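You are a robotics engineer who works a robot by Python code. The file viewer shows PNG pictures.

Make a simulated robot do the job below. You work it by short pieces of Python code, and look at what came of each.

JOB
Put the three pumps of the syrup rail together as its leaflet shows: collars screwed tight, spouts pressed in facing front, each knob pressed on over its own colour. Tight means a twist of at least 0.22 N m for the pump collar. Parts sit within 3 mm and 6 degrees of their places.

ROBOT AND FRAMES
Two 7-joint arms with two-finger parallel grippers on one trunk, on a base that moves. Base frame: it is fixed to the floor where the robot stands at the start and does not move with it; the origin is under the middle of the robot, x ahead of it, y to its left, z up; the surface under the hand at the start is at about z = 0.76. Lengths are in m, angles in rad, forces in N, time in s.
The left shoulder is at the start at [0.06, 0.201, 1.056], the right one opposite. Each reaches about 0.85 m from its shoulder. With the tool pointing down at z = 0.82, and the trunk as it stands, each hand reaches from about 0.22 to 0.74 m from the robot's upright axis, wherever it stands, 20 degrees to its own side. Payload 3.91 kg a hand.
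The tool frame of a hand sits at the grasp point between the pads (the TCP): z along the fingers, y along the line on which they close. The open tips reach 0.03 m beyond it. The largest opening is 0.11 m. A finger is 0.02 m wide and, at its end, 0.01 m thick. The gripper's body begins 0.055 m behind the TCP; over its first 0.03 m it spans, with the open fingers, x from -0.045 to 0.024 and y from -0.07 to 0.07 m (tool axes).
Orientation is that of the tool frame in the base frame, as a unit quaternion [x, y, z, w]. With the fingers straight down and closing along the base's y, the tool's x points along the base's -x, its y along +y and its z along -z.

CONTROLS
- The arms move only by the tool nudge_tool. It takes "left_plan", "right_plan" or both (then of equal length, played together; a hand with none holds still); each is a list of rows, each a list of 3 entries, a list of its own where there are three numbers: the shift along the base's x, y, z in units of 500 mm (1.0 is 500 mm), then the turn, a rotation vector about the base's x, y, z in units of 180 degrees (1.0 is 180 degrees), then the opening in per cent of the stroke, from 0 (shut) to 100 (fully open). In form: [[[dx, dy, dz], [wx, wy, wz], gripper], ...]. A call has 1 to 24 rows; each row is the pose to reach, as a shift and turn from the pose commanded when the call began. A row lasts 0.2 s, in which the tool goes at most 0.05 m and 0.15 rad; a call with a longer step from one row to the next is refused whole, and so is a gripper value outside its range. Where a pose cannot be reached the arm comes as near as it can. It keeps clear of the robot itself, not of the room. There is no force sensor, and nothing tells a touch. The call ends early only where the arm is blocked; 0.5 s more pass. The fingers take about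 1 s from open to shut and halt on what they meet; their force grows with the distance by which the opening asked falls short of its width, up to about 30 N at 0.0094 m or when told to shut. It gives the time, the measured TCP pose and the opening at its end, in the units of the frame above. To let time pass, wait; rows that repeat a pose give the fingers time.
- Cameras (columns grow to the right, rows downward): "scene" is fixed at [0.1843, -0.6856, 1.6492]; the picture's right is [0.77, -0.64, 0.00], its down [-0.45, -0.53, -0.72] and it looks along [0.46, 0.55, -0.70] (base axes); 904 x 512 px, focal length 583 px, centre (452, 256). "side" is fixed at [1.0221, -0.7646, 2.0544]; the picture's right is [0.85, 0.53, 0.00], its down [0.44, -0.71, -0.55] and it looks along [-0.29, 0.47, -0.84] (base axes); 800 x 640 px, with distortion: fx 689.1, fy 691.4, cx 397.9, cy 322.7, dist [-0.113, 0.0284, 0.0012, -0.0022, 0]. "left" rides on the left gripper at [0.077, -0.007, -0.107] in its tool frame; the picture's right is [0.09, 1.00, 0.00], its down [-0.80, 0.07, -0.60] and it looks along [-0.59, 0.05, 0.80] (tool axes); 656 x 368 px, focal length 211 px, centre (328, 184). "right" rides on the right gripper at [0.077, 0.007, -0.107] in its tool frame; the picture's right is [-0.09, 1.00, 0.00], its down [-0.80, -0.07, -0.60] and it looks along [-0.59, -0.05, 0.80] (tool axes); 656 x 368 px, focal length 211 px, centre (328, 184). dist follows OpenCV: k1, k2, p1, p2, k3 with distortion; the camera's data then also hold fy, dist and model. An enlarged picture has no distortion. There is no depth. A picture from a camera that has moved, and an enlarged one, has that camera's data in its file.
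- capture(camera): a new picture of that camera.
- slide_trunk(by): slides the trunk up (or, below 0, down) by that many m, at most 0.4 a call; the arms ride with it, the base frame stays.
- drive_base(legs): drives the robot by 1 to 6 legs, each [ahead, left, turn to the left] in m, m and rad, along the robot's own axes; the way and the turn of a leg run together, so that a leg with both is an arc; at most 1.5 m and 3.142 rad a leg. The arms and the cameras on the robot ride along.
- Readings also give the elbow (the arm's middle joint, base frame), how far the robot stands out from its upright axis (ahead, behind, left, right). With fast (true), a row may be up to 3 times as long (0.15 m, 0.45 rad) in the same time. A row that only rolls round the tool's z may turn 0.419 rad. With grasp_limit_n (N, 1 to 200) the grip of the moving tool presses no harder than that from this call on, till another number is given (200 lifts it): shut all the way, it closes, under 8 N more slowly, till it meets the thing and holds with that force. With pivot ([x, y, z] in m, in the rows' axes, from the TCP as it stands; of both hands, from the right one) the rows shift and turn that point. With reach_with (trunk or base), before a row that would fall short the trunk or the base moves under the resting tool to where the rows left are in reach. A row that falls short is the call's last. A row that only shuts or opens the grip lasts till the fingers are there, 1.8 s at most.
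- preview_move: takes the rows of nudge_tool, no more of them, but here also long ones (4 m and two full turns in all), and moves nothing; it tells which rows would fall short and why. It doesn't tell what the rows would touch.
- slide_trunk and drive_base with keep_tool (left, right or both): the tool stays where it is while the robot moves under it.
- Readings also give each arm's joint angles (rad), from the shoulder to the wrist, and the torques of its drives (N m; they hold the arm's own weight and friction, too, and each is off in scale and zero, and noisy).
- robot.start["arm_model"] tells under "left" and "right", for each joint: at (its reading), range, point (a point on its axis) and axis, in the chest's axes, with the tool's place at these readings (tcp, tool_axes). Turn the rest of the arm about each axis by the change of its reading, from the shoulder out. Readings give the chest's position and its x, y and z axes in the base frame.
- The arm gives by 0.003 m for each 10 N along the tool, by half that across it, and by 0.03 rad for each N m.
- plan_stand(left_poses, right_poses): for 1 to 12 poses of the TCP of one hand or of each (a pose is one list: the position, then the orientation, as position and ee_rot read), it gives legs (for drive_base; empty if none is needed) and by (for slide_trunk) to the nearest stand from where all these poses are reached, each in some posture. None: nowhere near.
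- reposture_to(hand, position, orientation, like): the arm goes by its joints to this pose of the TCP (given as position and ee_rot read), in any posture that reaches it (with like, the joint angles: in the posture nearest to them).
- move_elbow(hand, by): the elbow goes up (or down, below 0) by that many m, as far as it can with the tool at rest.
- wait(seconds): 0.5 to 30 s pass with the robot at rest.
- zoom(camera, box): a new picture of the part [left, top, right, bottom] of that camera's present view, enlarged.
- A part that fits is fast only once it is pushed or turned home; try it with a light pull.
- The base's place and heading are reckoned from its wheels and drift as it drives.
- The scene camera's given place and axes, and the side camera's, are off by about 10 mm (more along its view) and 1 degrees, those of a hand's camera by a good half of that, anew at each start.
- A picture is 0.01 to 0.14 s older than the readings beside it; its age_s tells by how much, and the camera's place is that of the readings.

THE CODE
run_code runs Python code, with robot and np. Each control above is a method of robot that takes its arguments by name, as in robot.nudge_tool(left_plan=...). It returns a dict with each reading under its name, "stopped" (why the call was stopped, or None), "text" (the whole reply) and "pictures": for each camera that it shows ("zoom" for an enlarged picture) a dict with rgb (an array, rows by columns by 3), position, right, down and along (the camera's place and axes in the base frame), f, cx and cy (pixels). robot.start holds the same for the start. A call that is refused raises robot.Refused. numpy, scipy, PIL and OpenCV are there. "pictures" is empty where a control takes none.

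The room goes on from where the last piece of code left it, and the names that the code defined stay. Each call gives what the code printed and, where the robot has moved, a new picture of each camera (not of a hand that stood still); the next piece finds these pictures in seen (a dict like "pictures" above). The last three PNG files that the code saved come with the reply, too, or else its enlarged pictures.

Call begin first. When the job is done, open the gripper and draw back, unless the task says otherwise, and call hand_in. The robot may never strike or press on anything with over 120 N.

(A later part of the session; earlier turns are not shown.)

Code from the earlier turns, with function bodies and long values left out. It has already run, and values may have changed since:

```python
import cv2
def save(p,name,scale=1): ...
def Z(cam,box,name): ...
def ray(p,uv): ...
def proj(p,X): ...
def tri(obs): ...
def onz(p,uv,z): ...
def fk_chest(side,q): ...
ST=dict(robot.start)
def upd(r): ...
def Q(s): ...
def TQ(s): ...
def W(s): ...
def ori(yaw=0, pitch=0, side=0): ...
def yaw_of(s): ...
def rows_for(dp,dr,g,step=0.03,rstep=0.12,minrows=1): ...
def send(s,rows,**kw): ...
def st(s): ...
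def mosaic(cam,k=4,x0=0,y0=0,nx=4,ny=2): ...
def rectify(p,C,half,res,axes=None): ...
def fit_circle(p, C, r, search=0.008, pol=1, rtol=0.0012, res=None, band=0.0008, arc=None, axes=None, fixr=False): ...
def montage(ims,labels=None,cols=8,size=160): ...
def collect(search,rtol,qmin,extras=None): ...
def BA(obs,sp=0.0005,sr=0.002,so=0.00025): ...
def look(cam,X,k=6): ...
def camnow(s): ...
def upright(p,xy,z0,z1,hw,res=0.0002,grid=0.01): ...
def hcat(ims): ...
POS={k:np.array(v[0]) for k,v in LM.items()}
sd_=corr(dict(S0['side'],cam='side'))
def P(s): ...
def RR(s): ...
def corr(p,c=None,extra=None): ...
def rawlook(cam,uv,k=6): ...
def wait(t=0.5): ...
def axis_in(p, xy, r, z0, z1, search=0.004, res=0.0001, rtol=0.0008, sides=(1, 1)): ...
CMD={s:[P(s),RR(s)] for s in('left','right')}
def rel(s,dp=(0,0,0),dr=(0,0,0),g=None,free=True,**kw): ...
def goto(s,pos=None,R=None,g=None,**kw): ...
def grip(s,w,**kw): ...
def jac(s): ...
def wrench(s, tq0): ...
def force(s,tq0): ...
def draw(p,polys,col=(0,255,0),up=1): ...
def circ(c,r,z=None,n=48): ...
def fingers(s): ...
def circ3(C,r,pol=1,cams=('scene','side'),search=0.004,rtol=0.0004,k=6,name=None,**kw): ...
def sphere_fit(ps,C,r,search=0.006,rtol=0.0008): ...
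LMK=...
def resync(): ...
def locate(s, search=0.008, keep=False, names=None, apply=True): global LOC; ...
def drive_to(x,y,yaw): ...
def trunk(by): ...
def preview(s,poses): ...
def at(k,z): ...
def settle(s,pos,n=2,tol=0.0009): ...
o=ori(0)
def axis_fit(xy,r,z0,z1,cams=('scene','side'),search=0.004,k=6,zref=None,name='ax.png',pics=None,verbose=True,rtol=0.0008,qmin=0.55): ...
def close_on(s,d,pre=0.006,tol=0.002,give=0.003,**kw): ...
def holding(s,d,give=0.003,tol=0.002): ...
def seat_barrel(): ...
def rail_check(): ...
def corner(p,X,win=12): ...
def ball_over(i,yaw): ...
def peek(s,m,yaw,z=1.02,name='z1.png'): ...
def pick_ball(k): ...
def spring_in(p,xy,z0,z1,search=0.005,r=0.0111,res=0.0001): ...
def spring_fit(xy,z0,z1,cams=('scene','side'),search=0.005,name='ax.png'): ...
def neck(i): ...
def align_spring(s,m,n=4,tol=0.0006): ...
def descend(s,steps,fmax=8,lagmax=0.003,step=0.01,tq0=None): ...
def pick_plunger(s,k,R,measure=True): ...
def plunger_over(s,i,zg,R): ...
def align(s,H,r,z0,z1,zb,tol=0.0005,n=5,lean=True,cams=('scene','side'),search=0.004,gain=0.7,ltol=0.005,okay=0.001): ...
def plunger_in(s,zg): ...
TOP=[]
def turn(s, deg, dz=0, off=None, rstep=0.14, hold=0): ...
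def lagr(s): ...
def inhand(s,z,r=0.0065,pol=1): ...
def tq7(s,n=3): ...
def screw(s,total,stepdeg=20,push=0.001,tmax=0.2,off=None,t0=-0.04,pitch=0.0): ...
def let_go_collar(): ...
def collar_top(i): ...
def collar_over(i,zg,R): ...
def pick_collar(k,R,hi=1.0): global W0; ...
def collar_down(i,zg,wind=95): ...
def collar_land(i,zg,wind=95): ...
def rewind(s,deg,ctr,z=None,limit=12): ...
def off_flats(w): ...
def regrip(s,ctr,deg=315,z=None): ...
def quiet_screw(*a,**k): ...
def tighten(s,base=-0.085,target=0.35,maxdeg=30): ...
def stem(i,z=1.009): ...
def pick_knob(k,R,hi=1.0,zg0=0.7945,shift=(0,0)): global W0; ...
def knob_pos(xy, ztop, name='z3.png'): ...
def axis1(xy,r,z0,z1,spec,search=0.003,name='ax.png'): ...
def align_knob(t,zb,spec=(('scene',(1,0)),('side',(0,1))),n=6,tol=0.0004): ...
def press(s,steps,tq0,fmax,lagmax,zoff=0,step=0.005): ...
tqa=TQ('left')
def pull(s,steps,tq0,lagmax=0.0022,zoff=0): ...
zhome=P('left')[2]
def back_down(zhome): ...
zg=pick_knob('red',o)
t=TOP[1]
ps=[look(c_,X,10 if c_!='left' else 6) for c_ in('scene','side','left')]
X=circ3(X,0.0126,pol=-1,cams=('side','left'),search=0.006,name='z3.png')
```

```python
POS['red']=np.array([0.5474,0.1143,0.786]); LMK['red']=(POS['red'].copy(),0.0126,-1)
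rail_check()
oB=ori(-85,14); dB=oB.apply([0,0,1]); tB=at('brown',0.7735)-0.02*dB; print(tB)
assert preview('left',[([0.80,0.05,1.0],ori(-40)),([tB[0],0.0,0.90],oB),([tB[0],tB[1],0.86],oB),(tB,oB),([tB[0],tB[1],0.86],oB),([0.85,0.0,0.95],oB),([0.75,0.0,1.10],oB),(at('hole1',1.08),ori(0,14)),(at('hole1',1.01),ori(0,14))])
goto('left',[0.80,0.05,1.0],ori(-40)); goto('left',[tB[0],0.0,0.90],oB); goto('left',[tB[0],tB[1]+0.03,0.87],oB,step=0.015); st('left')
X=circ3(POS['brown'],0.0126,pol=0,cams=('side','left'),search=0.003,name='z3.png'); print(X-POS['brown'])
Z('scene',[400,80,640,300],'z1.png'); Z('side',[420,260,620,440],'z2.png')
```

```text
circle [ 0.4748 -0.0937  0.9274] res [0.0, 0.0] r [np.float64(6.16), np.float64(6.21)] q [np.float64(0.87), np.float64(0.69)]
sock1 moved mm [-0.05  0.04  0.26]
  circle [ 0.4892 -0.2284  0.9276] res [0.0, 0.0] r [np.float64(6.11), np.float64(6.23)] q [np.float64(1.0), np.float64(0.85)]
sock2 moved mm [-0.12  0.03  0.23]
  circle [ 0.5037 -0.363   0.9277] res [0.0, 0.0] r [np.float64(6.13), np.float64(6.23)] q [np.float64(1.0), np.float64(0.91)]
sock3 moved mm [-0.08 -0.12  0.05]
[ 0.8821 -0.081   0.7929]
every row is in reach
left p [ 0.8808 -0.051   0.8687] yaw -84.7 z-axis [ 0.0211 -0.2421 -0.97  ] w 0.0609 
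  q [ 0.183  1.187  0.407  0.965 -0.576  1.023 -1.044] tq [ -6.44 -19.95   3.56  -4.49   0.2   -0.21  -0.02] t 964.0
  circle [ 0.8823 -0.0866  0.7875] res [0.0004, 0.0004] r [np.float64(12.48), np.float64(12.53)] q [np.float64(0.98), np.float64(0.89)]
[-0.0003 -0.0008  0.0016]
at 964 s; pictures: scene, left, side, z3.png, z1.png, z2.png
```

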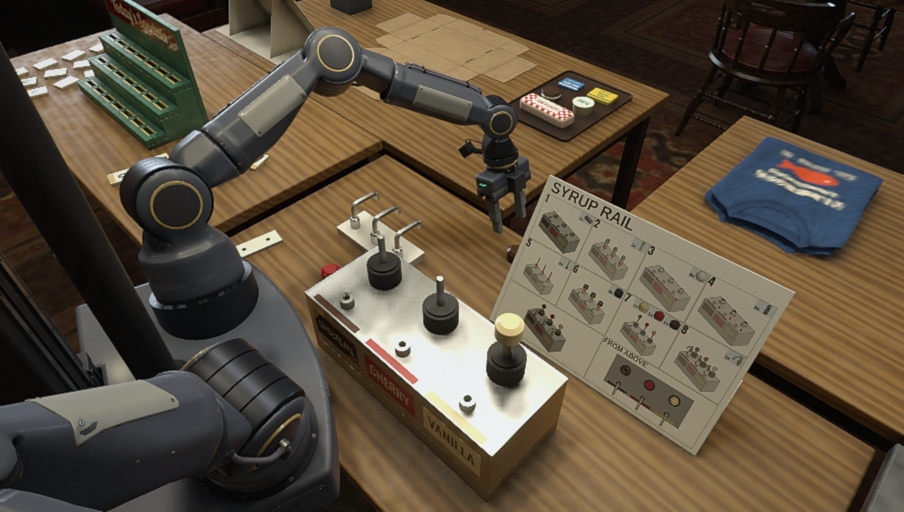

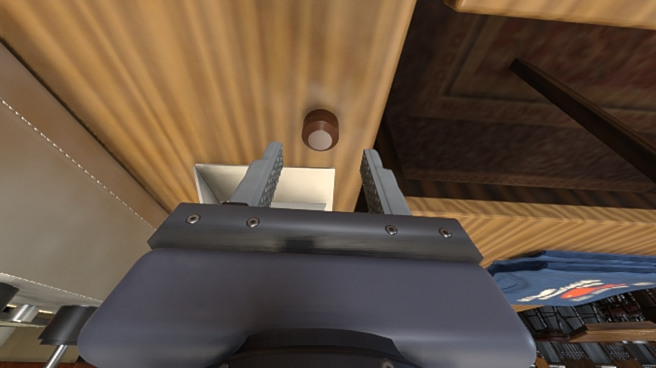

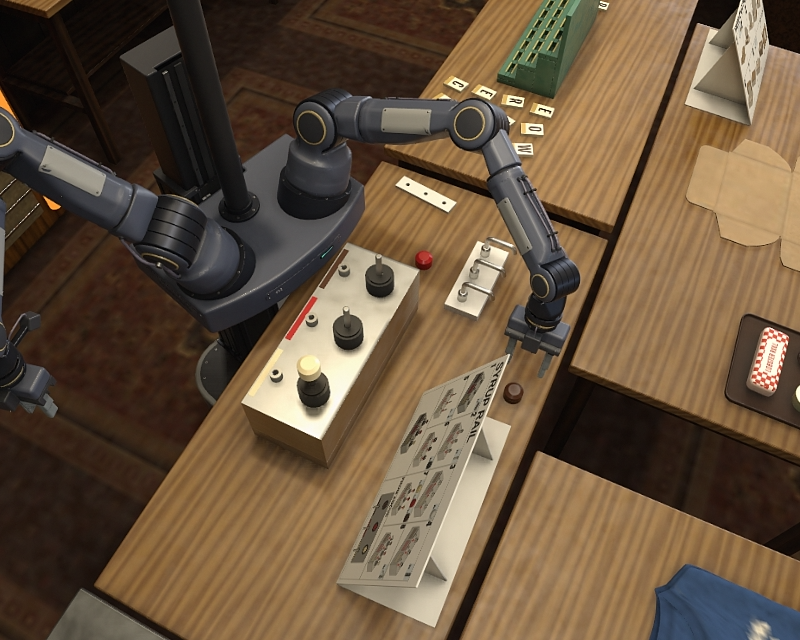

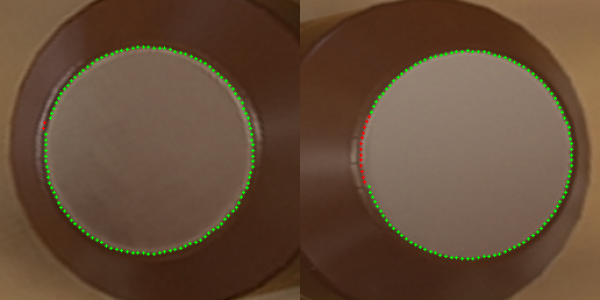

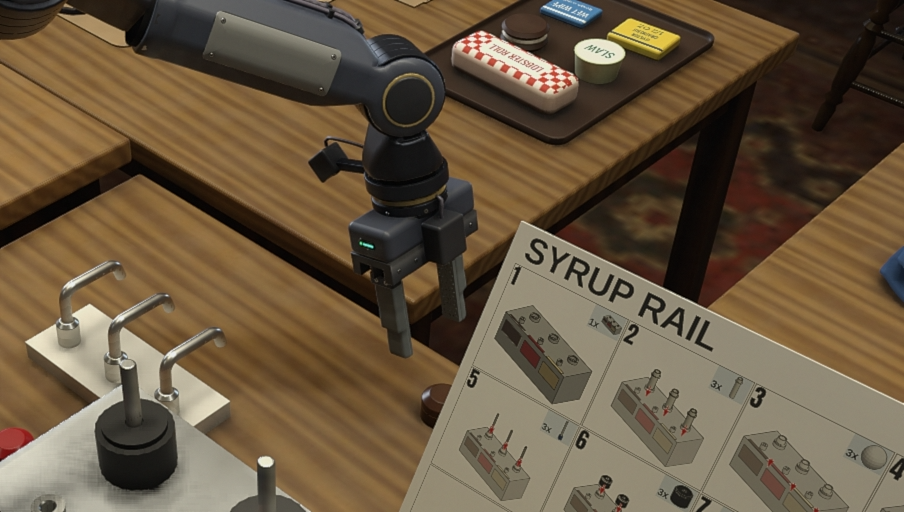

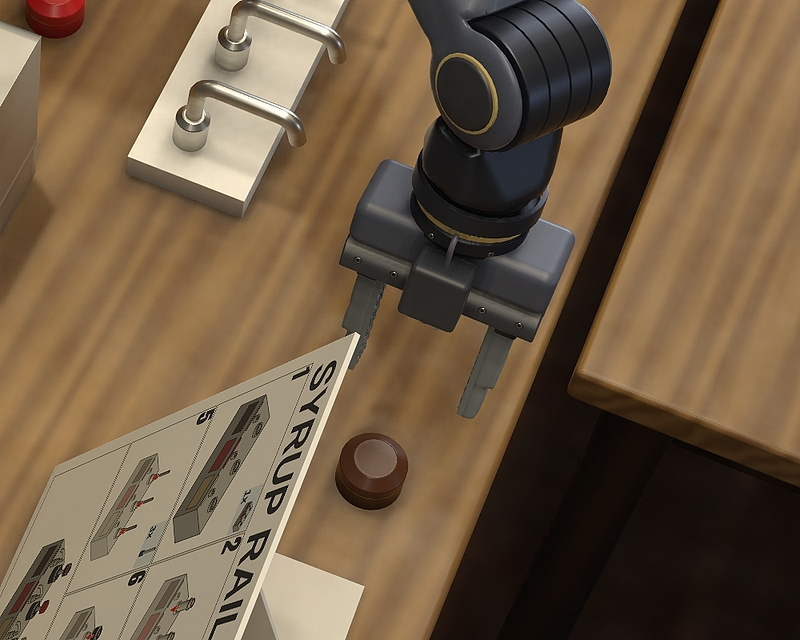

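```python
tB[2]=0.7945
goto('left',[tB[0],tB[1],0.84],step=0.012); settle('left',[tB[0],tB[1],0.84])
assert descend('left',[0.02,0.015,CMD['left'][0][2]-0.035-tB[2]]); settle('left',tB,n=3,tol=0.0007); st('left')
save(draw(look('left',POS['brown'],4),fingers('left')+[circ(POS['brown'],0.02,0.78)]),'z2.png')
close_on('left',0.040,pre=0.006,give=0.002,tol=0.003,grasp_limit_n=22); pg=P('left'); zg=pg[2]
offl=RR('left').inv().apply(np.r_[POS['brown'][:2]-pg[:2],0])
for d in(0.005,0.01): rel('left',[0,0,d],step=0.005); wait(1.0); print(W('left'))
save(draw(look('left',POS['brown']+[0,0,0.015],4),fingers('left')+[circ(POS['brown'],0.02,0.795)]),'z1.png')
```

```text
z 0.8228 cmd 0.8212 lag [-0.9  0.   1.6] dF [-0.4  0.6  0.2] w 0.0609
  z 0.8055 cmd 0.8062 lag [ 0.3 -1.1 -0.7] dF [ 0.6 -0.1 -0.7] w 0.0609
  z 0.7947 cmd 0.7945 lag [-1.3 -0.2  0.2] dF [-1.3  0.6  1.1] w 0.0609
left p [ 0.882  -0.0804  0.794 ] yaw -84.7 z-axis [ 0.0226 -0.2434 -0.9697] w 0.0609 
  q [ 0.154  1.363  0.372  0.866 -0.593  0.935 -1.04 ] tq [ -7.5  -20.31   3.26  -4.09   0.18  -0.15   0.02] t 970.6
grip width 0.0394 at [ 0.8829 -0.0802  0.7941]
0.0394
0.0394
at 976 s; pictures: scene, left, side, z2.png, z1.png
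```

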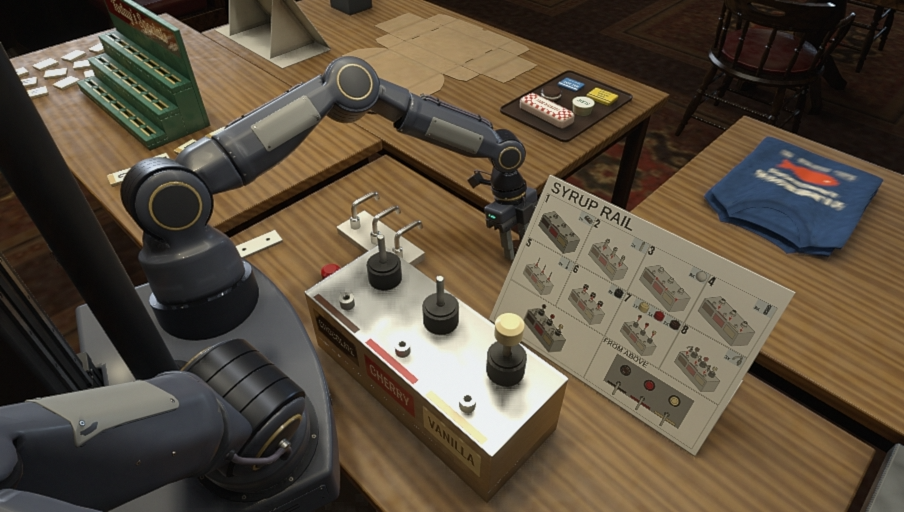

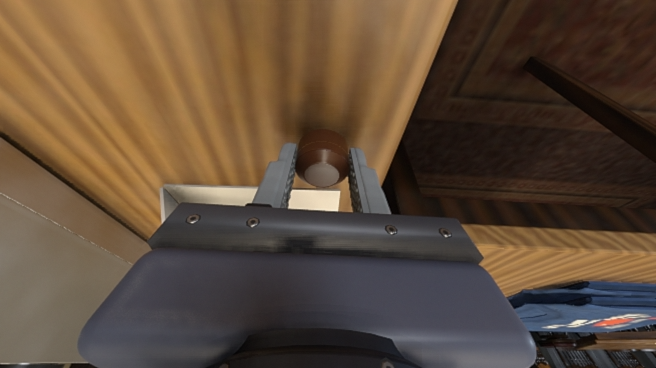

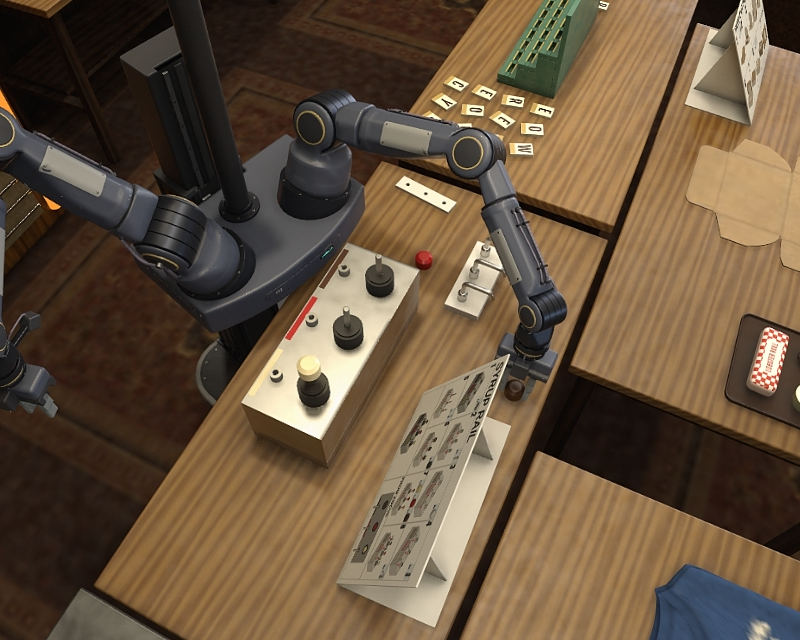

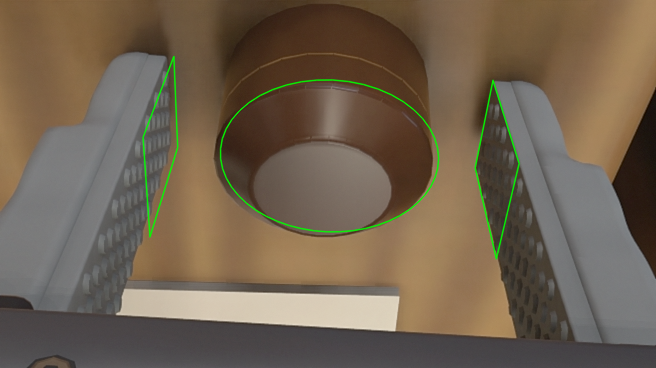

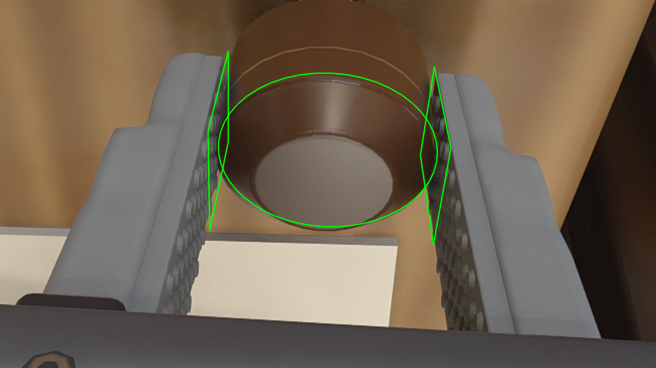

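```python
def inhand_pic(s): return rawlook(s,(322,160),5)['rgb']
def carry(s,legs,step=0.015,rstep=0.08):
    w=W(s); ims=[inhand_pic(s)]
    for pos,R in legs:
        goto(s,pos,R,step=step,rstep=rstep); print('  at',P(s),'w',W(s),'q6 %.2f'%Q(s)[5]); ims.append(inhand_pic(s))
        assert abs(W(s)-w)<0.002,'grip changed'
    save(hcat([cv2.resize(i,None,fx=0.5,fy=0.5) for i in(ims[0],ims[len(ims)//2],ims[-1])]),'z2.png')
t=TOP[0]; oE=ori(0,14); of=oE.apply(offl)
carry('left',[([0.83,-0.03,0.83],oB),([0.82,0.0,0.95],oB),([0.74,-0.02,1.09],ori(-40,14)),([t[0]-of[0],t[1]-of[1],1.09],oE),([t[0]-of[0],t[1]-of[1],zg+1.009-0.76+0.004],oE)])
save(hcat([upright(look(c_,t+[0,0,0.01],8),t,0.97,1.07,0.04) for c_ in('scene','side')]),'z1.png')
c=axis1(t,0.020,1.015,1.027,(('scene',(1,0)),('side',(0,1))))
```

```text
at [ 0.8314 -0.0307  0.8304] w 0.0394 q6 0.82
  at [0.8217 0.0012 0.9507] w 0.0394 q6 1.01
  at [ 0.7399 -0.0188  1.0899] w 0.0394 q6 1.01
  at [ 0.5495 -0.0867  1.0913] w 0.0394 q6 1.07
  at [ 0.5502 -0.0851  1.0475] w 0.0394 q6 0.94
 axis1 off [-2.32 -0.2 ] du -1.90 q1.00 du -2.02 q1.00
at 987 s; pictures: scene, left, side, z2.png, z1.png, ax.png
```

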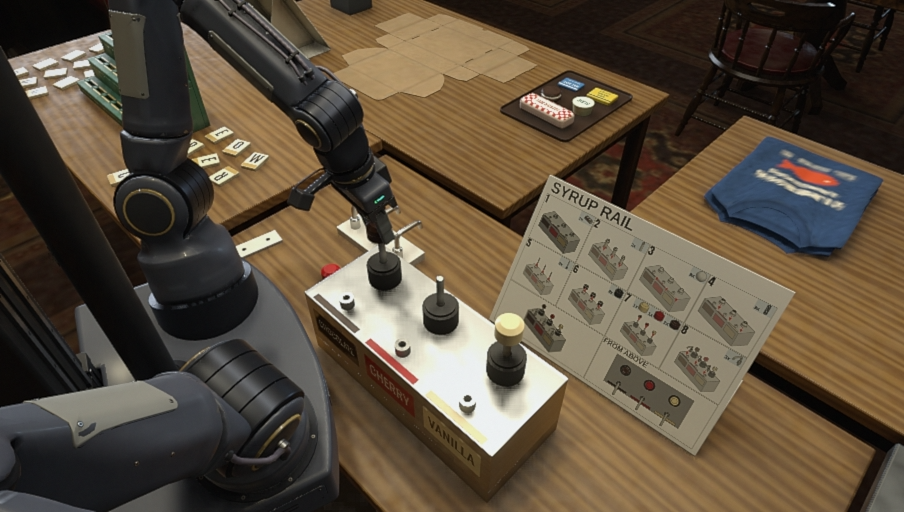

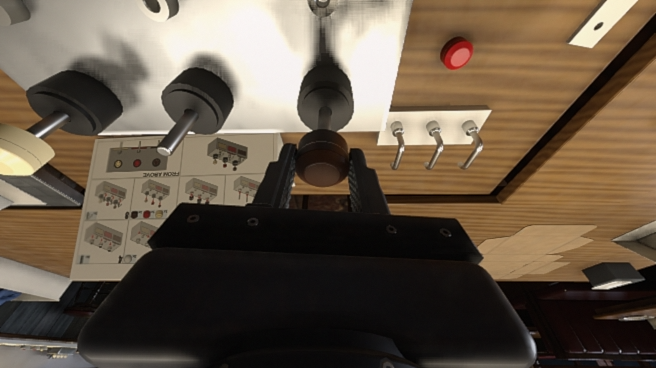

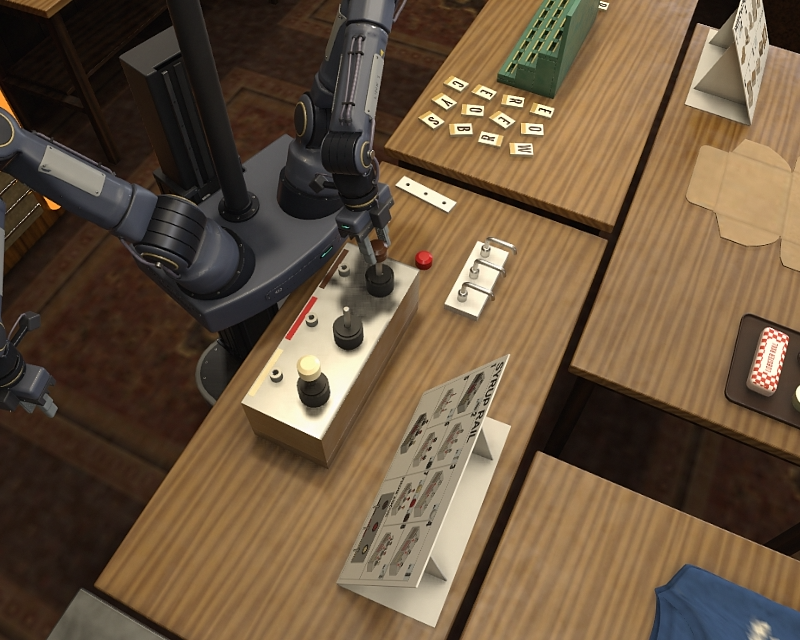

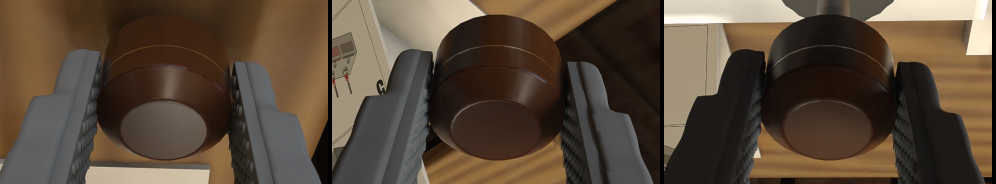

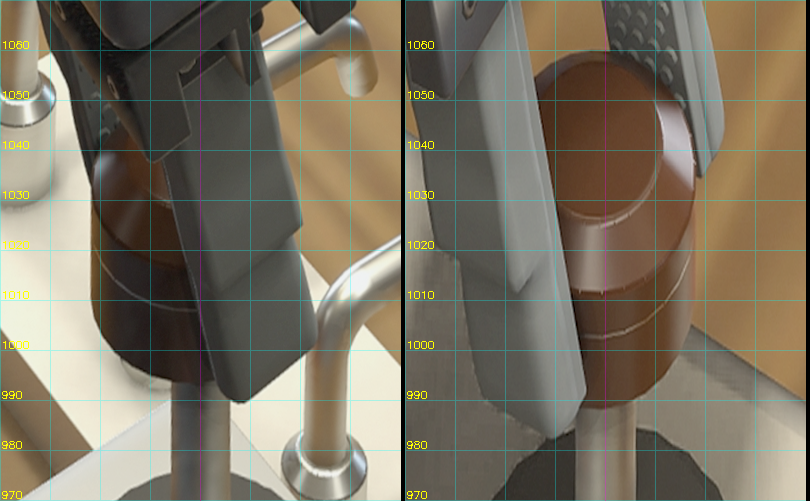

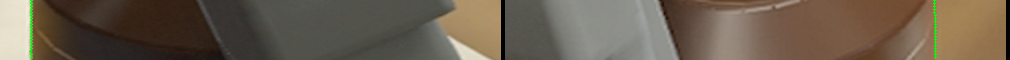

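```python
def knob_on(t,zg):
    assert align_knob(t,P('left')[2]-(zg-0.76))
    descend('left',[0.002]); tqa=TQ('left')
    press('left',[0.002,0.002]+[0.003]*6,tqa,9,0.003,zoff=zg-0.76)
    b=P('left')[2]-(zg-0.76); assert b<1.003,'stopped early at %.4f'%b
    press('left',[0.002]*6,tqa,21,0.012,zoff=zg-0.76)
    rel('left',[0,0,P('left')[2]-CMD['left'][0][2]],step=0.005,free=False); zhome=P('left')[2]
    ok=pull('left',[0.003,0.01,0.01,0.01,0.004]+[0.0012]*7,tqa,lagmax=0.002,zoff=zg-0.76)
    save(hcat([upright(look(c_,t+[0,0,0.0],8),t,0.94,1.07,0.04) for c_ in('scene','side')]),'z1.png')
    return ok,zhome
ok,zhome=knob_on(t,zg); print(ok,zhome-(zg-0.76))
```

```text
axis1 off [-2.32 -0.2 ] du -1.90 q1.00 du -2.03 q1.00
 axis1 off [-0.81  0.29] du -0.85 q1.00 du -0.51 q1.00
 axis1 off [ 0.12 -0.07] du 0.14 q1.00 du 0.06 q0.80
  z 1.0441 cmd 1.0452 lag [-0.2 -0.  -1.1] dF [-1.2  1.4  1.3] w 0.0394
  part bottom 1.0086 lag [ 0.5  0.9 -0.5] F [ 0.1  0.3 -0.1] w 0.0394
  part bottom 1.0068 lag [-1.1 -0.1 -0.3] F [ 2.3 -1.3 -2. ] w 0.0394
  part bottom 1.0031 lag [-0.1 -0.4 -1. ] F [-1.5  0.2  1. ] w 0.0394
  part bottom 0.9998 lag [-0.4  0.9 -1.3] F [-0.9  0.7  1. ] w 0.0394
  part bottom 0.9981 lag [-0.7 -0.7  0. ] F [-1.7  0.6  1.6] w 0.0394
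  part bottom 0.9958 lag [-0.2 -0.7  0.7] F [ 1.2 -0.5 -5.3] w 0.0394
  part bottom 0.9957 lag [-0.3 -0.9  3.6] F [ -0.2  -1.7 -12.9] w 0.0394
  part bottom 0.9957 lag [-0.3 -0.9  5.6] F [ -0.8  -2.5 -15.8] w 0.0394
  part bottom 0.9956 lag [-0.4 -1.   7.5] F [ -2.1  -2.3 -20.1] w 0.0395
  part bottom 0.9950 lag [-1.  -0.   8.9] F [ -0.9  -2.5 -22.5] w 0.0394
  part bottom 0.9975 lag [-1.2 -1.  -0.5] F [-2.3  0.8  3.2] w 0.0397
  part bottom 1.0077 lag [-0.7 -0.8 -0.3] F [-1.2 -0.5  0.8] w 0.0397
  part bottom 1.0177 lag [-1.1 -1.  -0.3] F [ 0.3 -1.8 -1.3] w 0.0397
  part bottom 1.0268 lag [-0.5 -0.9 -1.2] F [ 0.4 -2.3 -0.4] w 0.0397
  part bottom 1.0308 lag [-0.4 -0.1 -1.2] F [ 0.5 -1.7  1.1] w 0.0397
  part bottom 1.0313 lag [-0.2  0.2 -1.9] F [ 1.8 -0.6  0.9] w 0.0397
  part bottom 1.0335 lag [ 1.  -0.  -0.9] F [1.2 0.1 2.6] w 0.0397
  part bottom 1.0336 lag [ 0.9 -0.  -2. ] F [ 0.2 -2.8  4.1] w 0.0397
True 0.9948999999999999
at 999 s; pictures: scene, left, side, ax.png, z1.png
```

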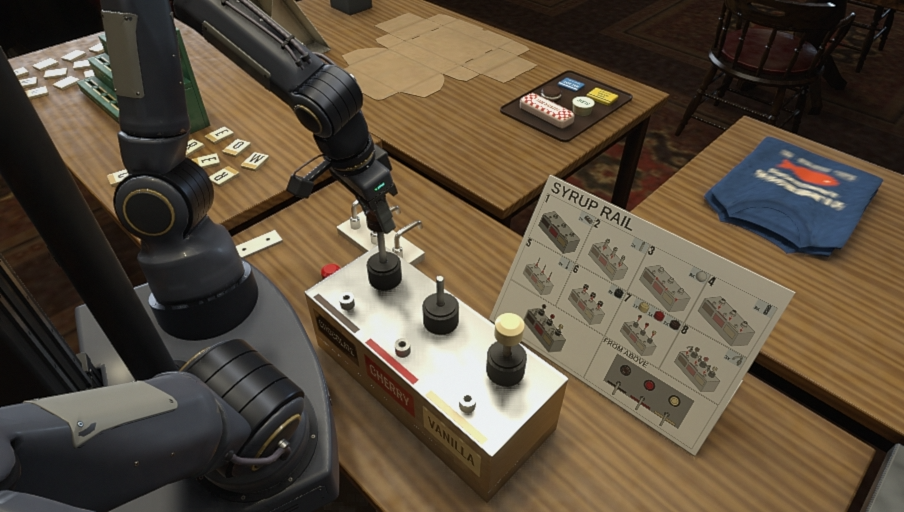

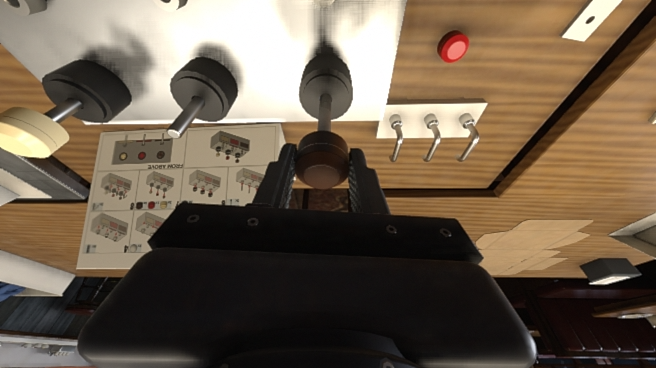

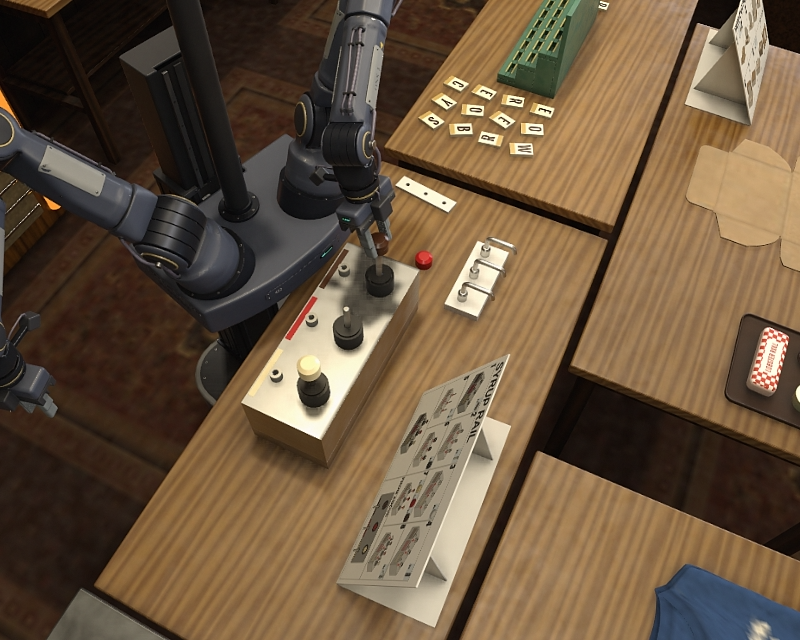

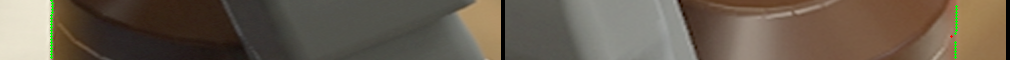

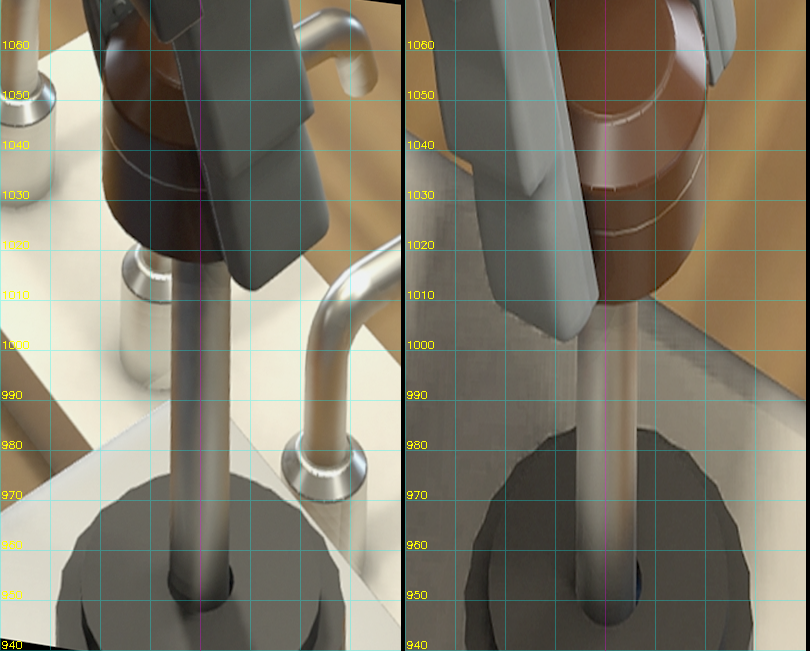

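```python
back_down(zhome)
goto('left',[0.62,0.05,1.11],o); goto('left',[0.70,0.05,1.10],ori(-10))
print(knob_pos(t,1.0235))
for k in('mouth1','mouth2','mouth3'): LMK.pop(k,None)
drive_to(0.10,-0.06,-10)
locate('left')
goto('left',[0.55,-0.17,1.11],ori(-20)); locate('left',0.003,keep=True)
goto('left',[0.50,-0.28,1.11],ori(0)); locate('left',0.003,keep=True)
goto('left',[0.50,-0.05,1.11],ori(0)); goto('left',[0.55,0.09,1.05],ori(0)); locate('left',0.003,keep=True)
X=circ3(POS['red'],0.0126,pol=-1,cams=('side','left'),search=0.003,name='z3.png'); print(X-POS['red'])
```

```text
z 1.0309 cmd 1.0310 lag [ 0.8 -0.2 -0.1] dF [ 1.2  0.4 -1.6] w 0.0397
  z 1.0283 cmd 1.0290 lag [ 0.4 -0.3 -0.7] dF [-0.2 -0.8 -1.7] w 0.0397
  z 1.0282 cmd 1.0280 lag [ 0.4 -0.3  0.2] dF [-0.   2.3 -1.1] w 0.0397
    scene q 0.38    side q 0.51  knob top [ 0.5564 -0.0844  1.0232] [0.0002, 0.0002] dz -0.0003
[ 0.5564 -0.0844  1.0232]
base [0.1018, -0.0663, -0.183] chest [0.1035, -0.0679, 1.094] [0.502, 0.287, 0.376, 0.618]
locate ['sock1', 'red'] shift mm [ 0.13 -0.06] turn mrad -3.80 res [0.07 0.1 ] view [ 0.  -0.  -0.4 -0.2 -0.1 -0. ]
locate ['sock1', 'sock2', 'sock3', 'red'] shift mm [-0.06 -0.66] turn mrad 1.58 res [0.4  0.26 0.12 0.06] view [-0.1 -0.4  0.6 -2.1 -0.1  1. ]
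locate ['sock1', 'sock2', 'sock3', 'red'] shift mm [0.33 0.4 ] turn mrad 0.33 res [0.49 0.07 0.18 0.11] view [ 0.7  0.3  0.6 -0.5 -2.5 -0.2]
locate ['sock1', 'red'] shift mm [-0.12  0.21] turn mrad -0.08 res [0.07 0.03] view [-0.1  0.3 -0.4  0.6 -0.  -0.4]
  circle [0.5474 0.1139 0.788 ] res [0.0003, 0.0003] r [np.float64(12.57), np.float64(12.54)] q [np.float64(0.8), np.float64(1.0)]
[-0.     -0.0004  0.002 ]
at 1016 s; pictures: scene, right, left, side, z3.png
```

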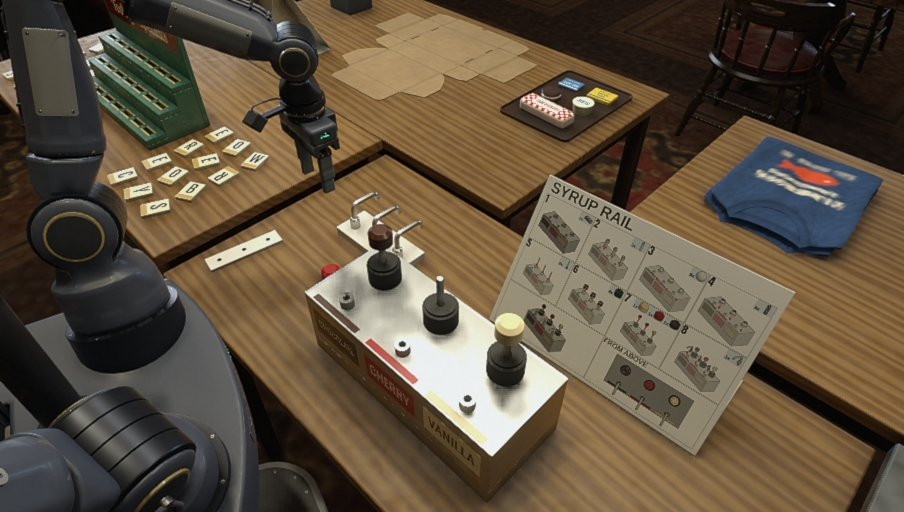

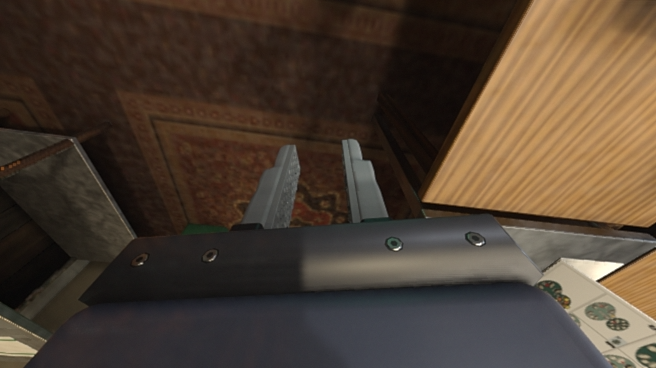

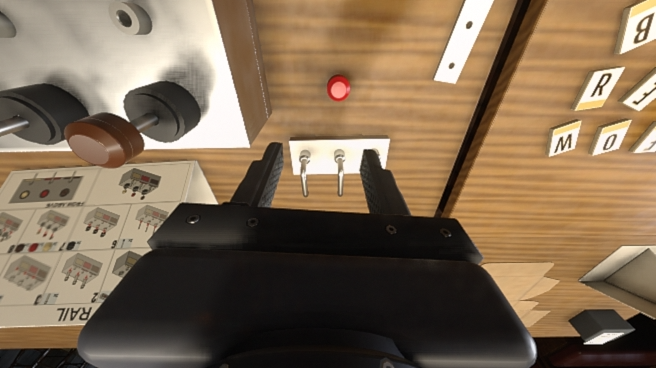

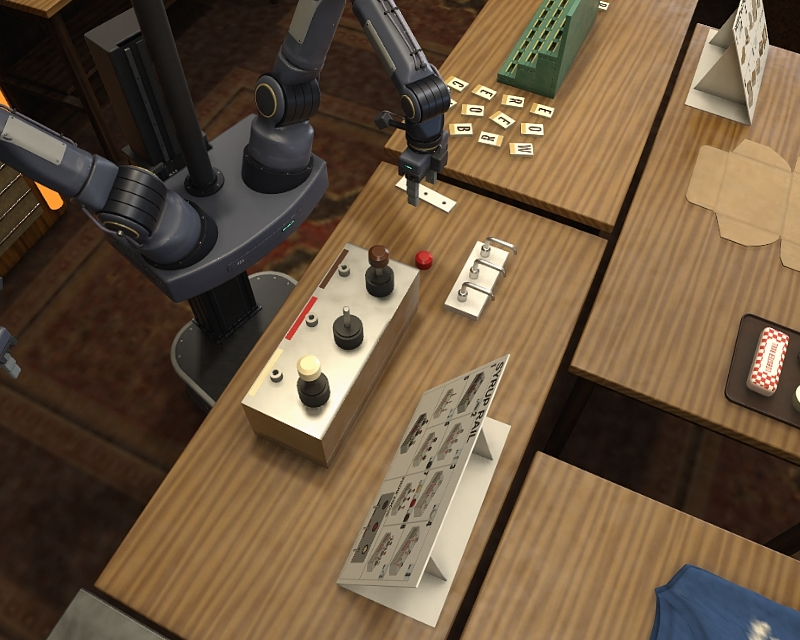

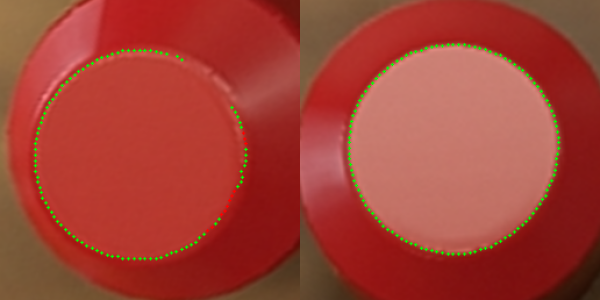

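```python
k='red'; POS[k][:2]=[0.5475,0.1142]
goto('left',at(k,1.0),o,g=55); goto('left',at(k,0.86)); settle('left',at(k,0.86))
assert descend('left',[0.02,0.02,0.015,CMD['left'][0][2]-0.055-0.7935]); settle('left',at(k,0.7935),n=3,tol=0.0007); st('left')
save(draw(look('left',POS[k],4),fingers('left')+[circ(POS[k],0.02,0.78)]),'z2.png')
close_on('left',0.040,pre=0.006,give=0.002,tol=0.003,grasp_limit_n=22); zg=P('left')[2]; LMK.pop('red')
ims=[inhand_pic('left')]
for d in(0.005,0.01): rel('left',[0,0,d],step=0.005); wait(1.5); print(W('left')); ims.append(inhand_pic('left'))
save(hcat(ims),'z1.png')
```

```text
z 0.8411 cmd 0.8400 lag [-0.7 -0.1  1.1] dF [-1.4  0.5  1.5] w 0.0604
  z 0.8211 cmd 0.8200 lag [-1.9  0.9  1.1] dF [ 0.6 -0.6 -1.2] w 0.0604
  z 0.8050 cmd 0.8050 lag [-0.3  1.8  0. ] dF [-1.   0.8  3.9] w 0.0604
  z 0.7931 cmd 0.7935 lag [-0.1  0.2 -0.4] dF [-0.3 -0.4 -0.9] w 0.0604
left p [0.5473 0.1144 0.7931] yaw 0.1 z-axis [ 0.002  0.    -1.   ] w 0.0604 
  q [ 0.061  0.862 -0.223  1.958 -0.6    0.311  0.553] tq [ -5.33 -13.03   0.44  -2.01  -0.04  -0.05   0.03] t 1022.2
grip width 0.0391 at [0.5467 0.1145 0.7935]
0.0391
0.0391
at 1030 s; pictures: scene, left, side, z2.png, z1.png
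```

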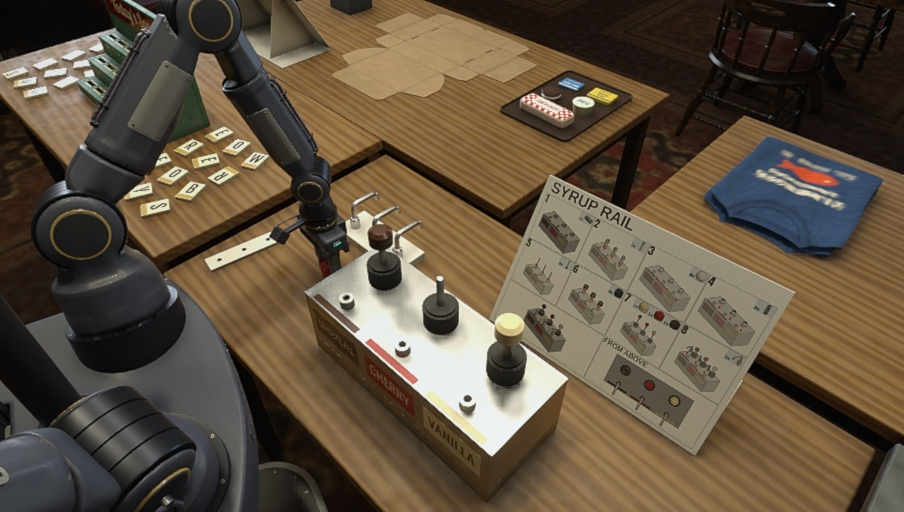

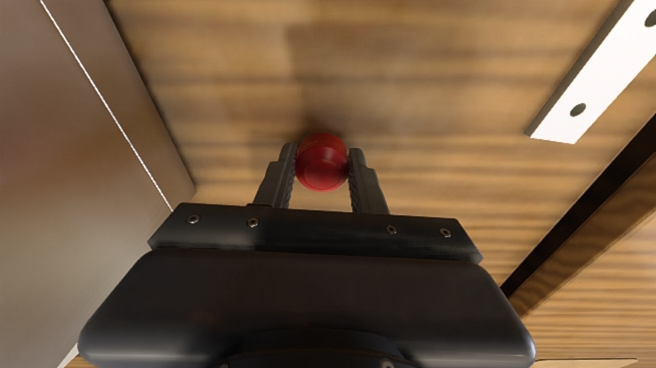

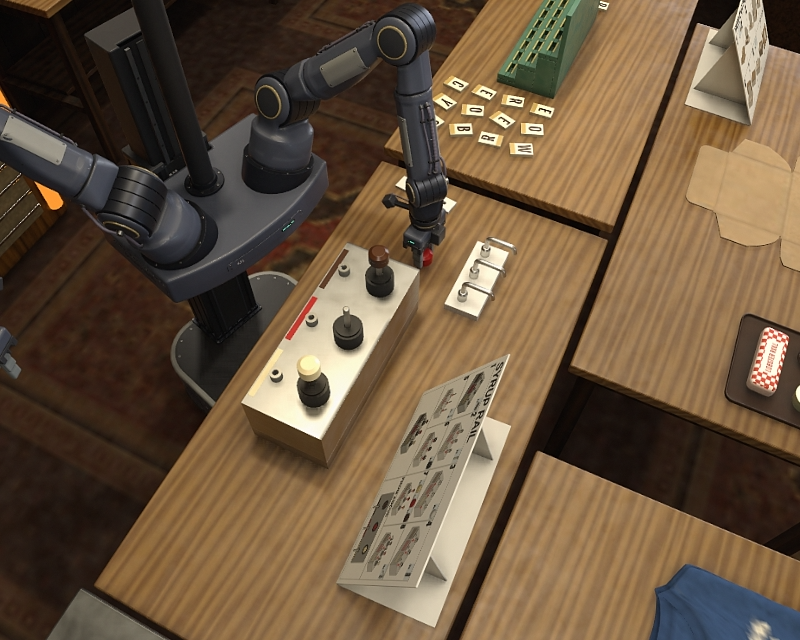

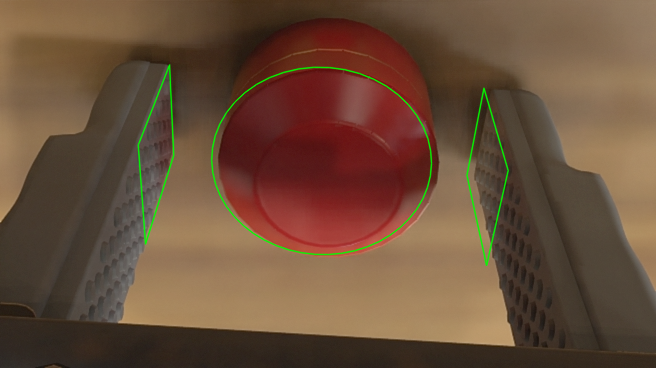

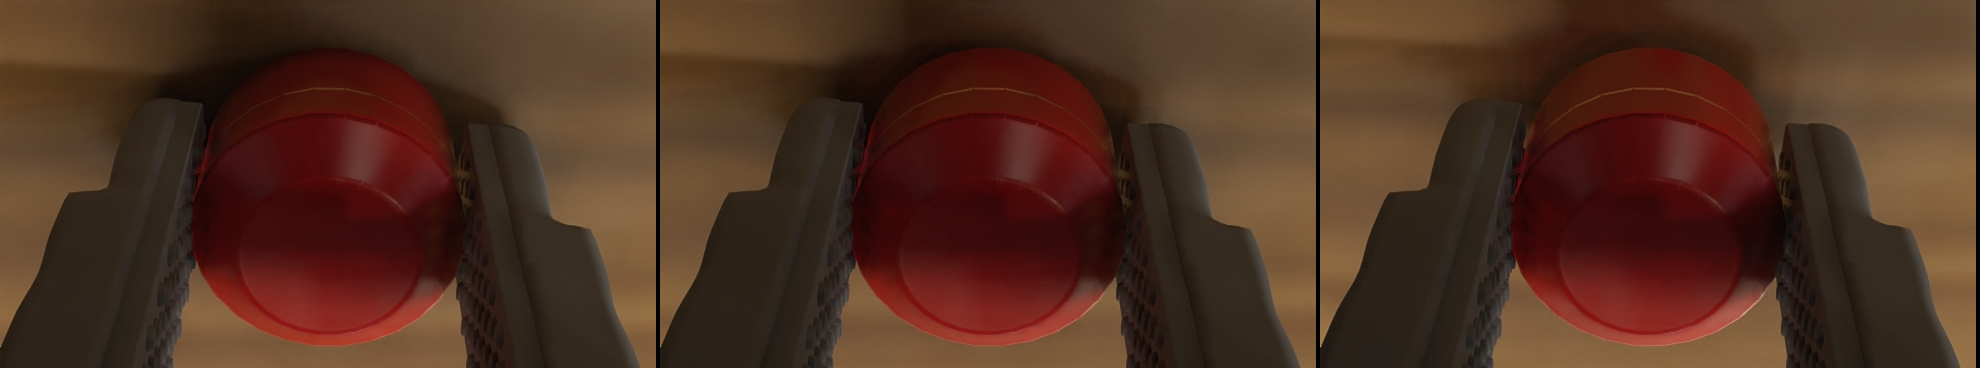

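```python
t=stem(1).copy()
carry('left',[(at('red',0.84),o),(at('red',0.90),o),(at('red',1.0),o),([0.60,0.08,1.10],o),([0.64,-0.1,1.10],o),([0.62,-0.21,1.10],o),([t[0],t[1],1.08],o),([t[0],t[1],zg+1.009-0.76+0.004],o)],step=0.012)
save(hcat([upright(look(c_,t+[0,0,0.01],8),t,0.97,1.07,0.04) for c_ in('scene','side')]),'z1.png')
c=axis1(t,0.020,1.015,1.027,(('scene',(1,0)),('side',(0,1))))
```

```text
axis [ 0.5713 -0.219 ] lean [-0.0022 -0.0002] scene r5.93 q0.95 side r5.90 q0.95 
  circle [ 0.5714 -0.219   1.0089] res [0.0001, 0.0001] r [np.float64(4.72), np.float64(4.64)] q [np.float64(0.57), np.float64(0.59)]
  at [0.5472 0.1137 0.84  ] w 0.0391 q6 0.43
  at [0.5464 0.1135 0.8997] w 0.0391 q6 0.60
  at [0.5472 0.1154 1.0005] w 0.0391 q6 0.91
  at [0.599  0.0802 1.1004] w 0.0391 q6 1.27
  at [ 0.6406 -0.0999  1.1011] w 0.0391 q6 1.40
  at [ 0.6202 -0.2082  1.1003] w 0.0391 q6 1.48
  at [ 0.571  -0.2184  1.0802] w 0.0391 q6 1.36
  at [ 0.5706 -0.2197  1.047 ] w 0.0391 q6 1.27
 axis1 off [ 1.2  -0.52] du 1.27 q0.90 du 0.60 q1.00
at 1046 s; pictures: scene, left, side, z2.png, z1.png, ax.png
```

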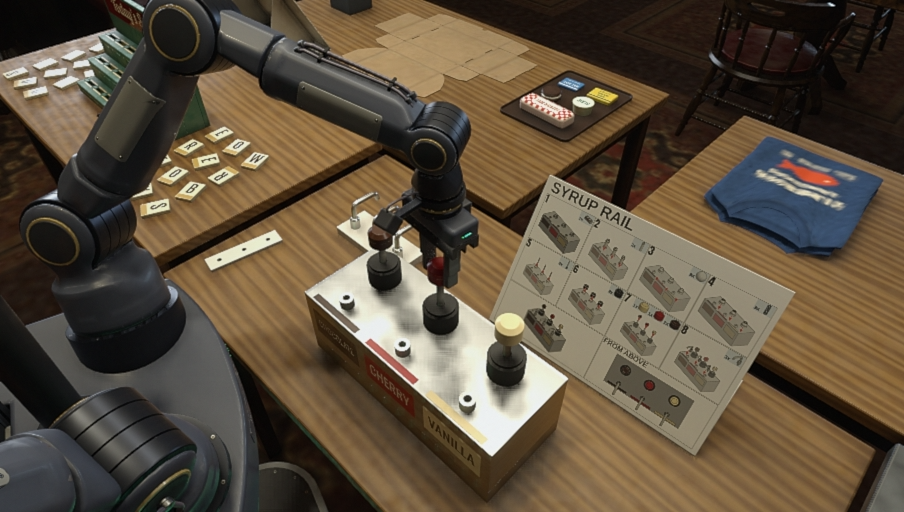

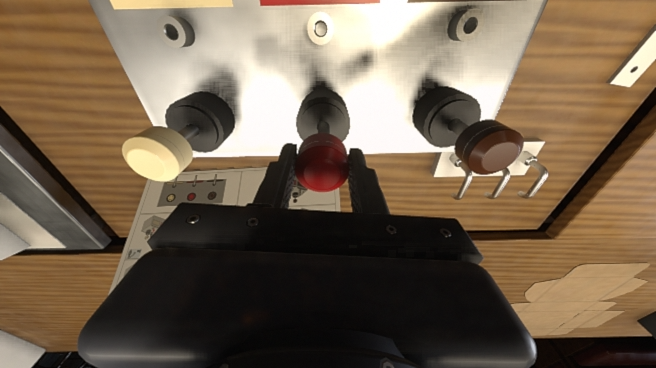

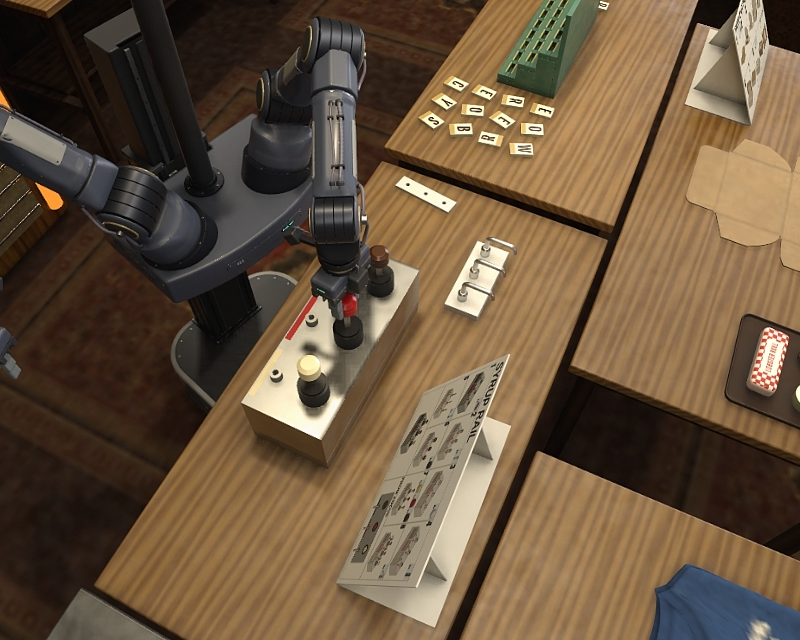

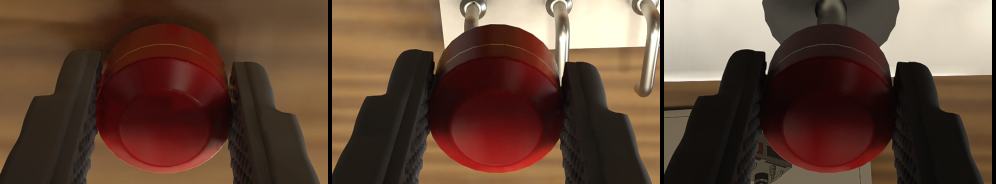

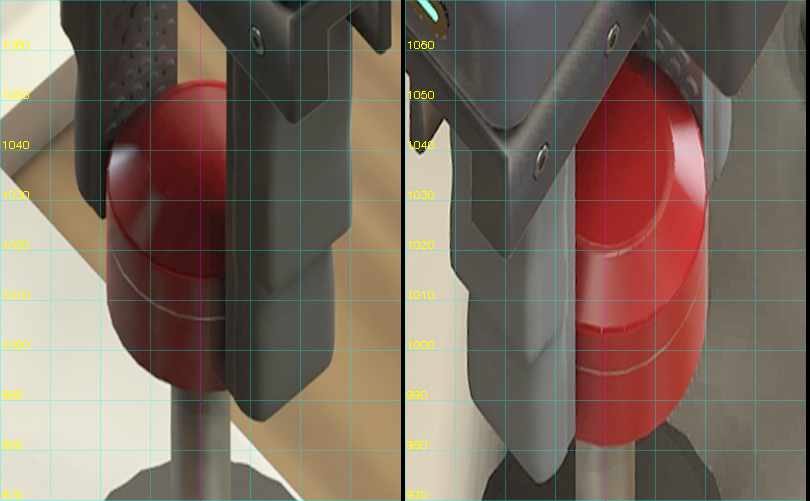

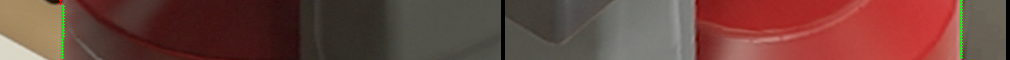

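```python
print(st('left'), t, zg)
```

```text
left p [ 0.5706 -0.2197  1.047 ] yaw 0.2 z-axis [-0.     0.004 -1.   ] w 0.0391 
  q [-0.559  0.878  0.108  1.236 -0.382  1.271  0.979] tq [ -5.15 -16.02   1.87  -6.72   0.03   0.03  -0.06] t 1045.8
None [ 0.5713 -0.219   1.0089] 0.7935000000000001
at 1046 s; pictures: none, as the robot has not moved
```

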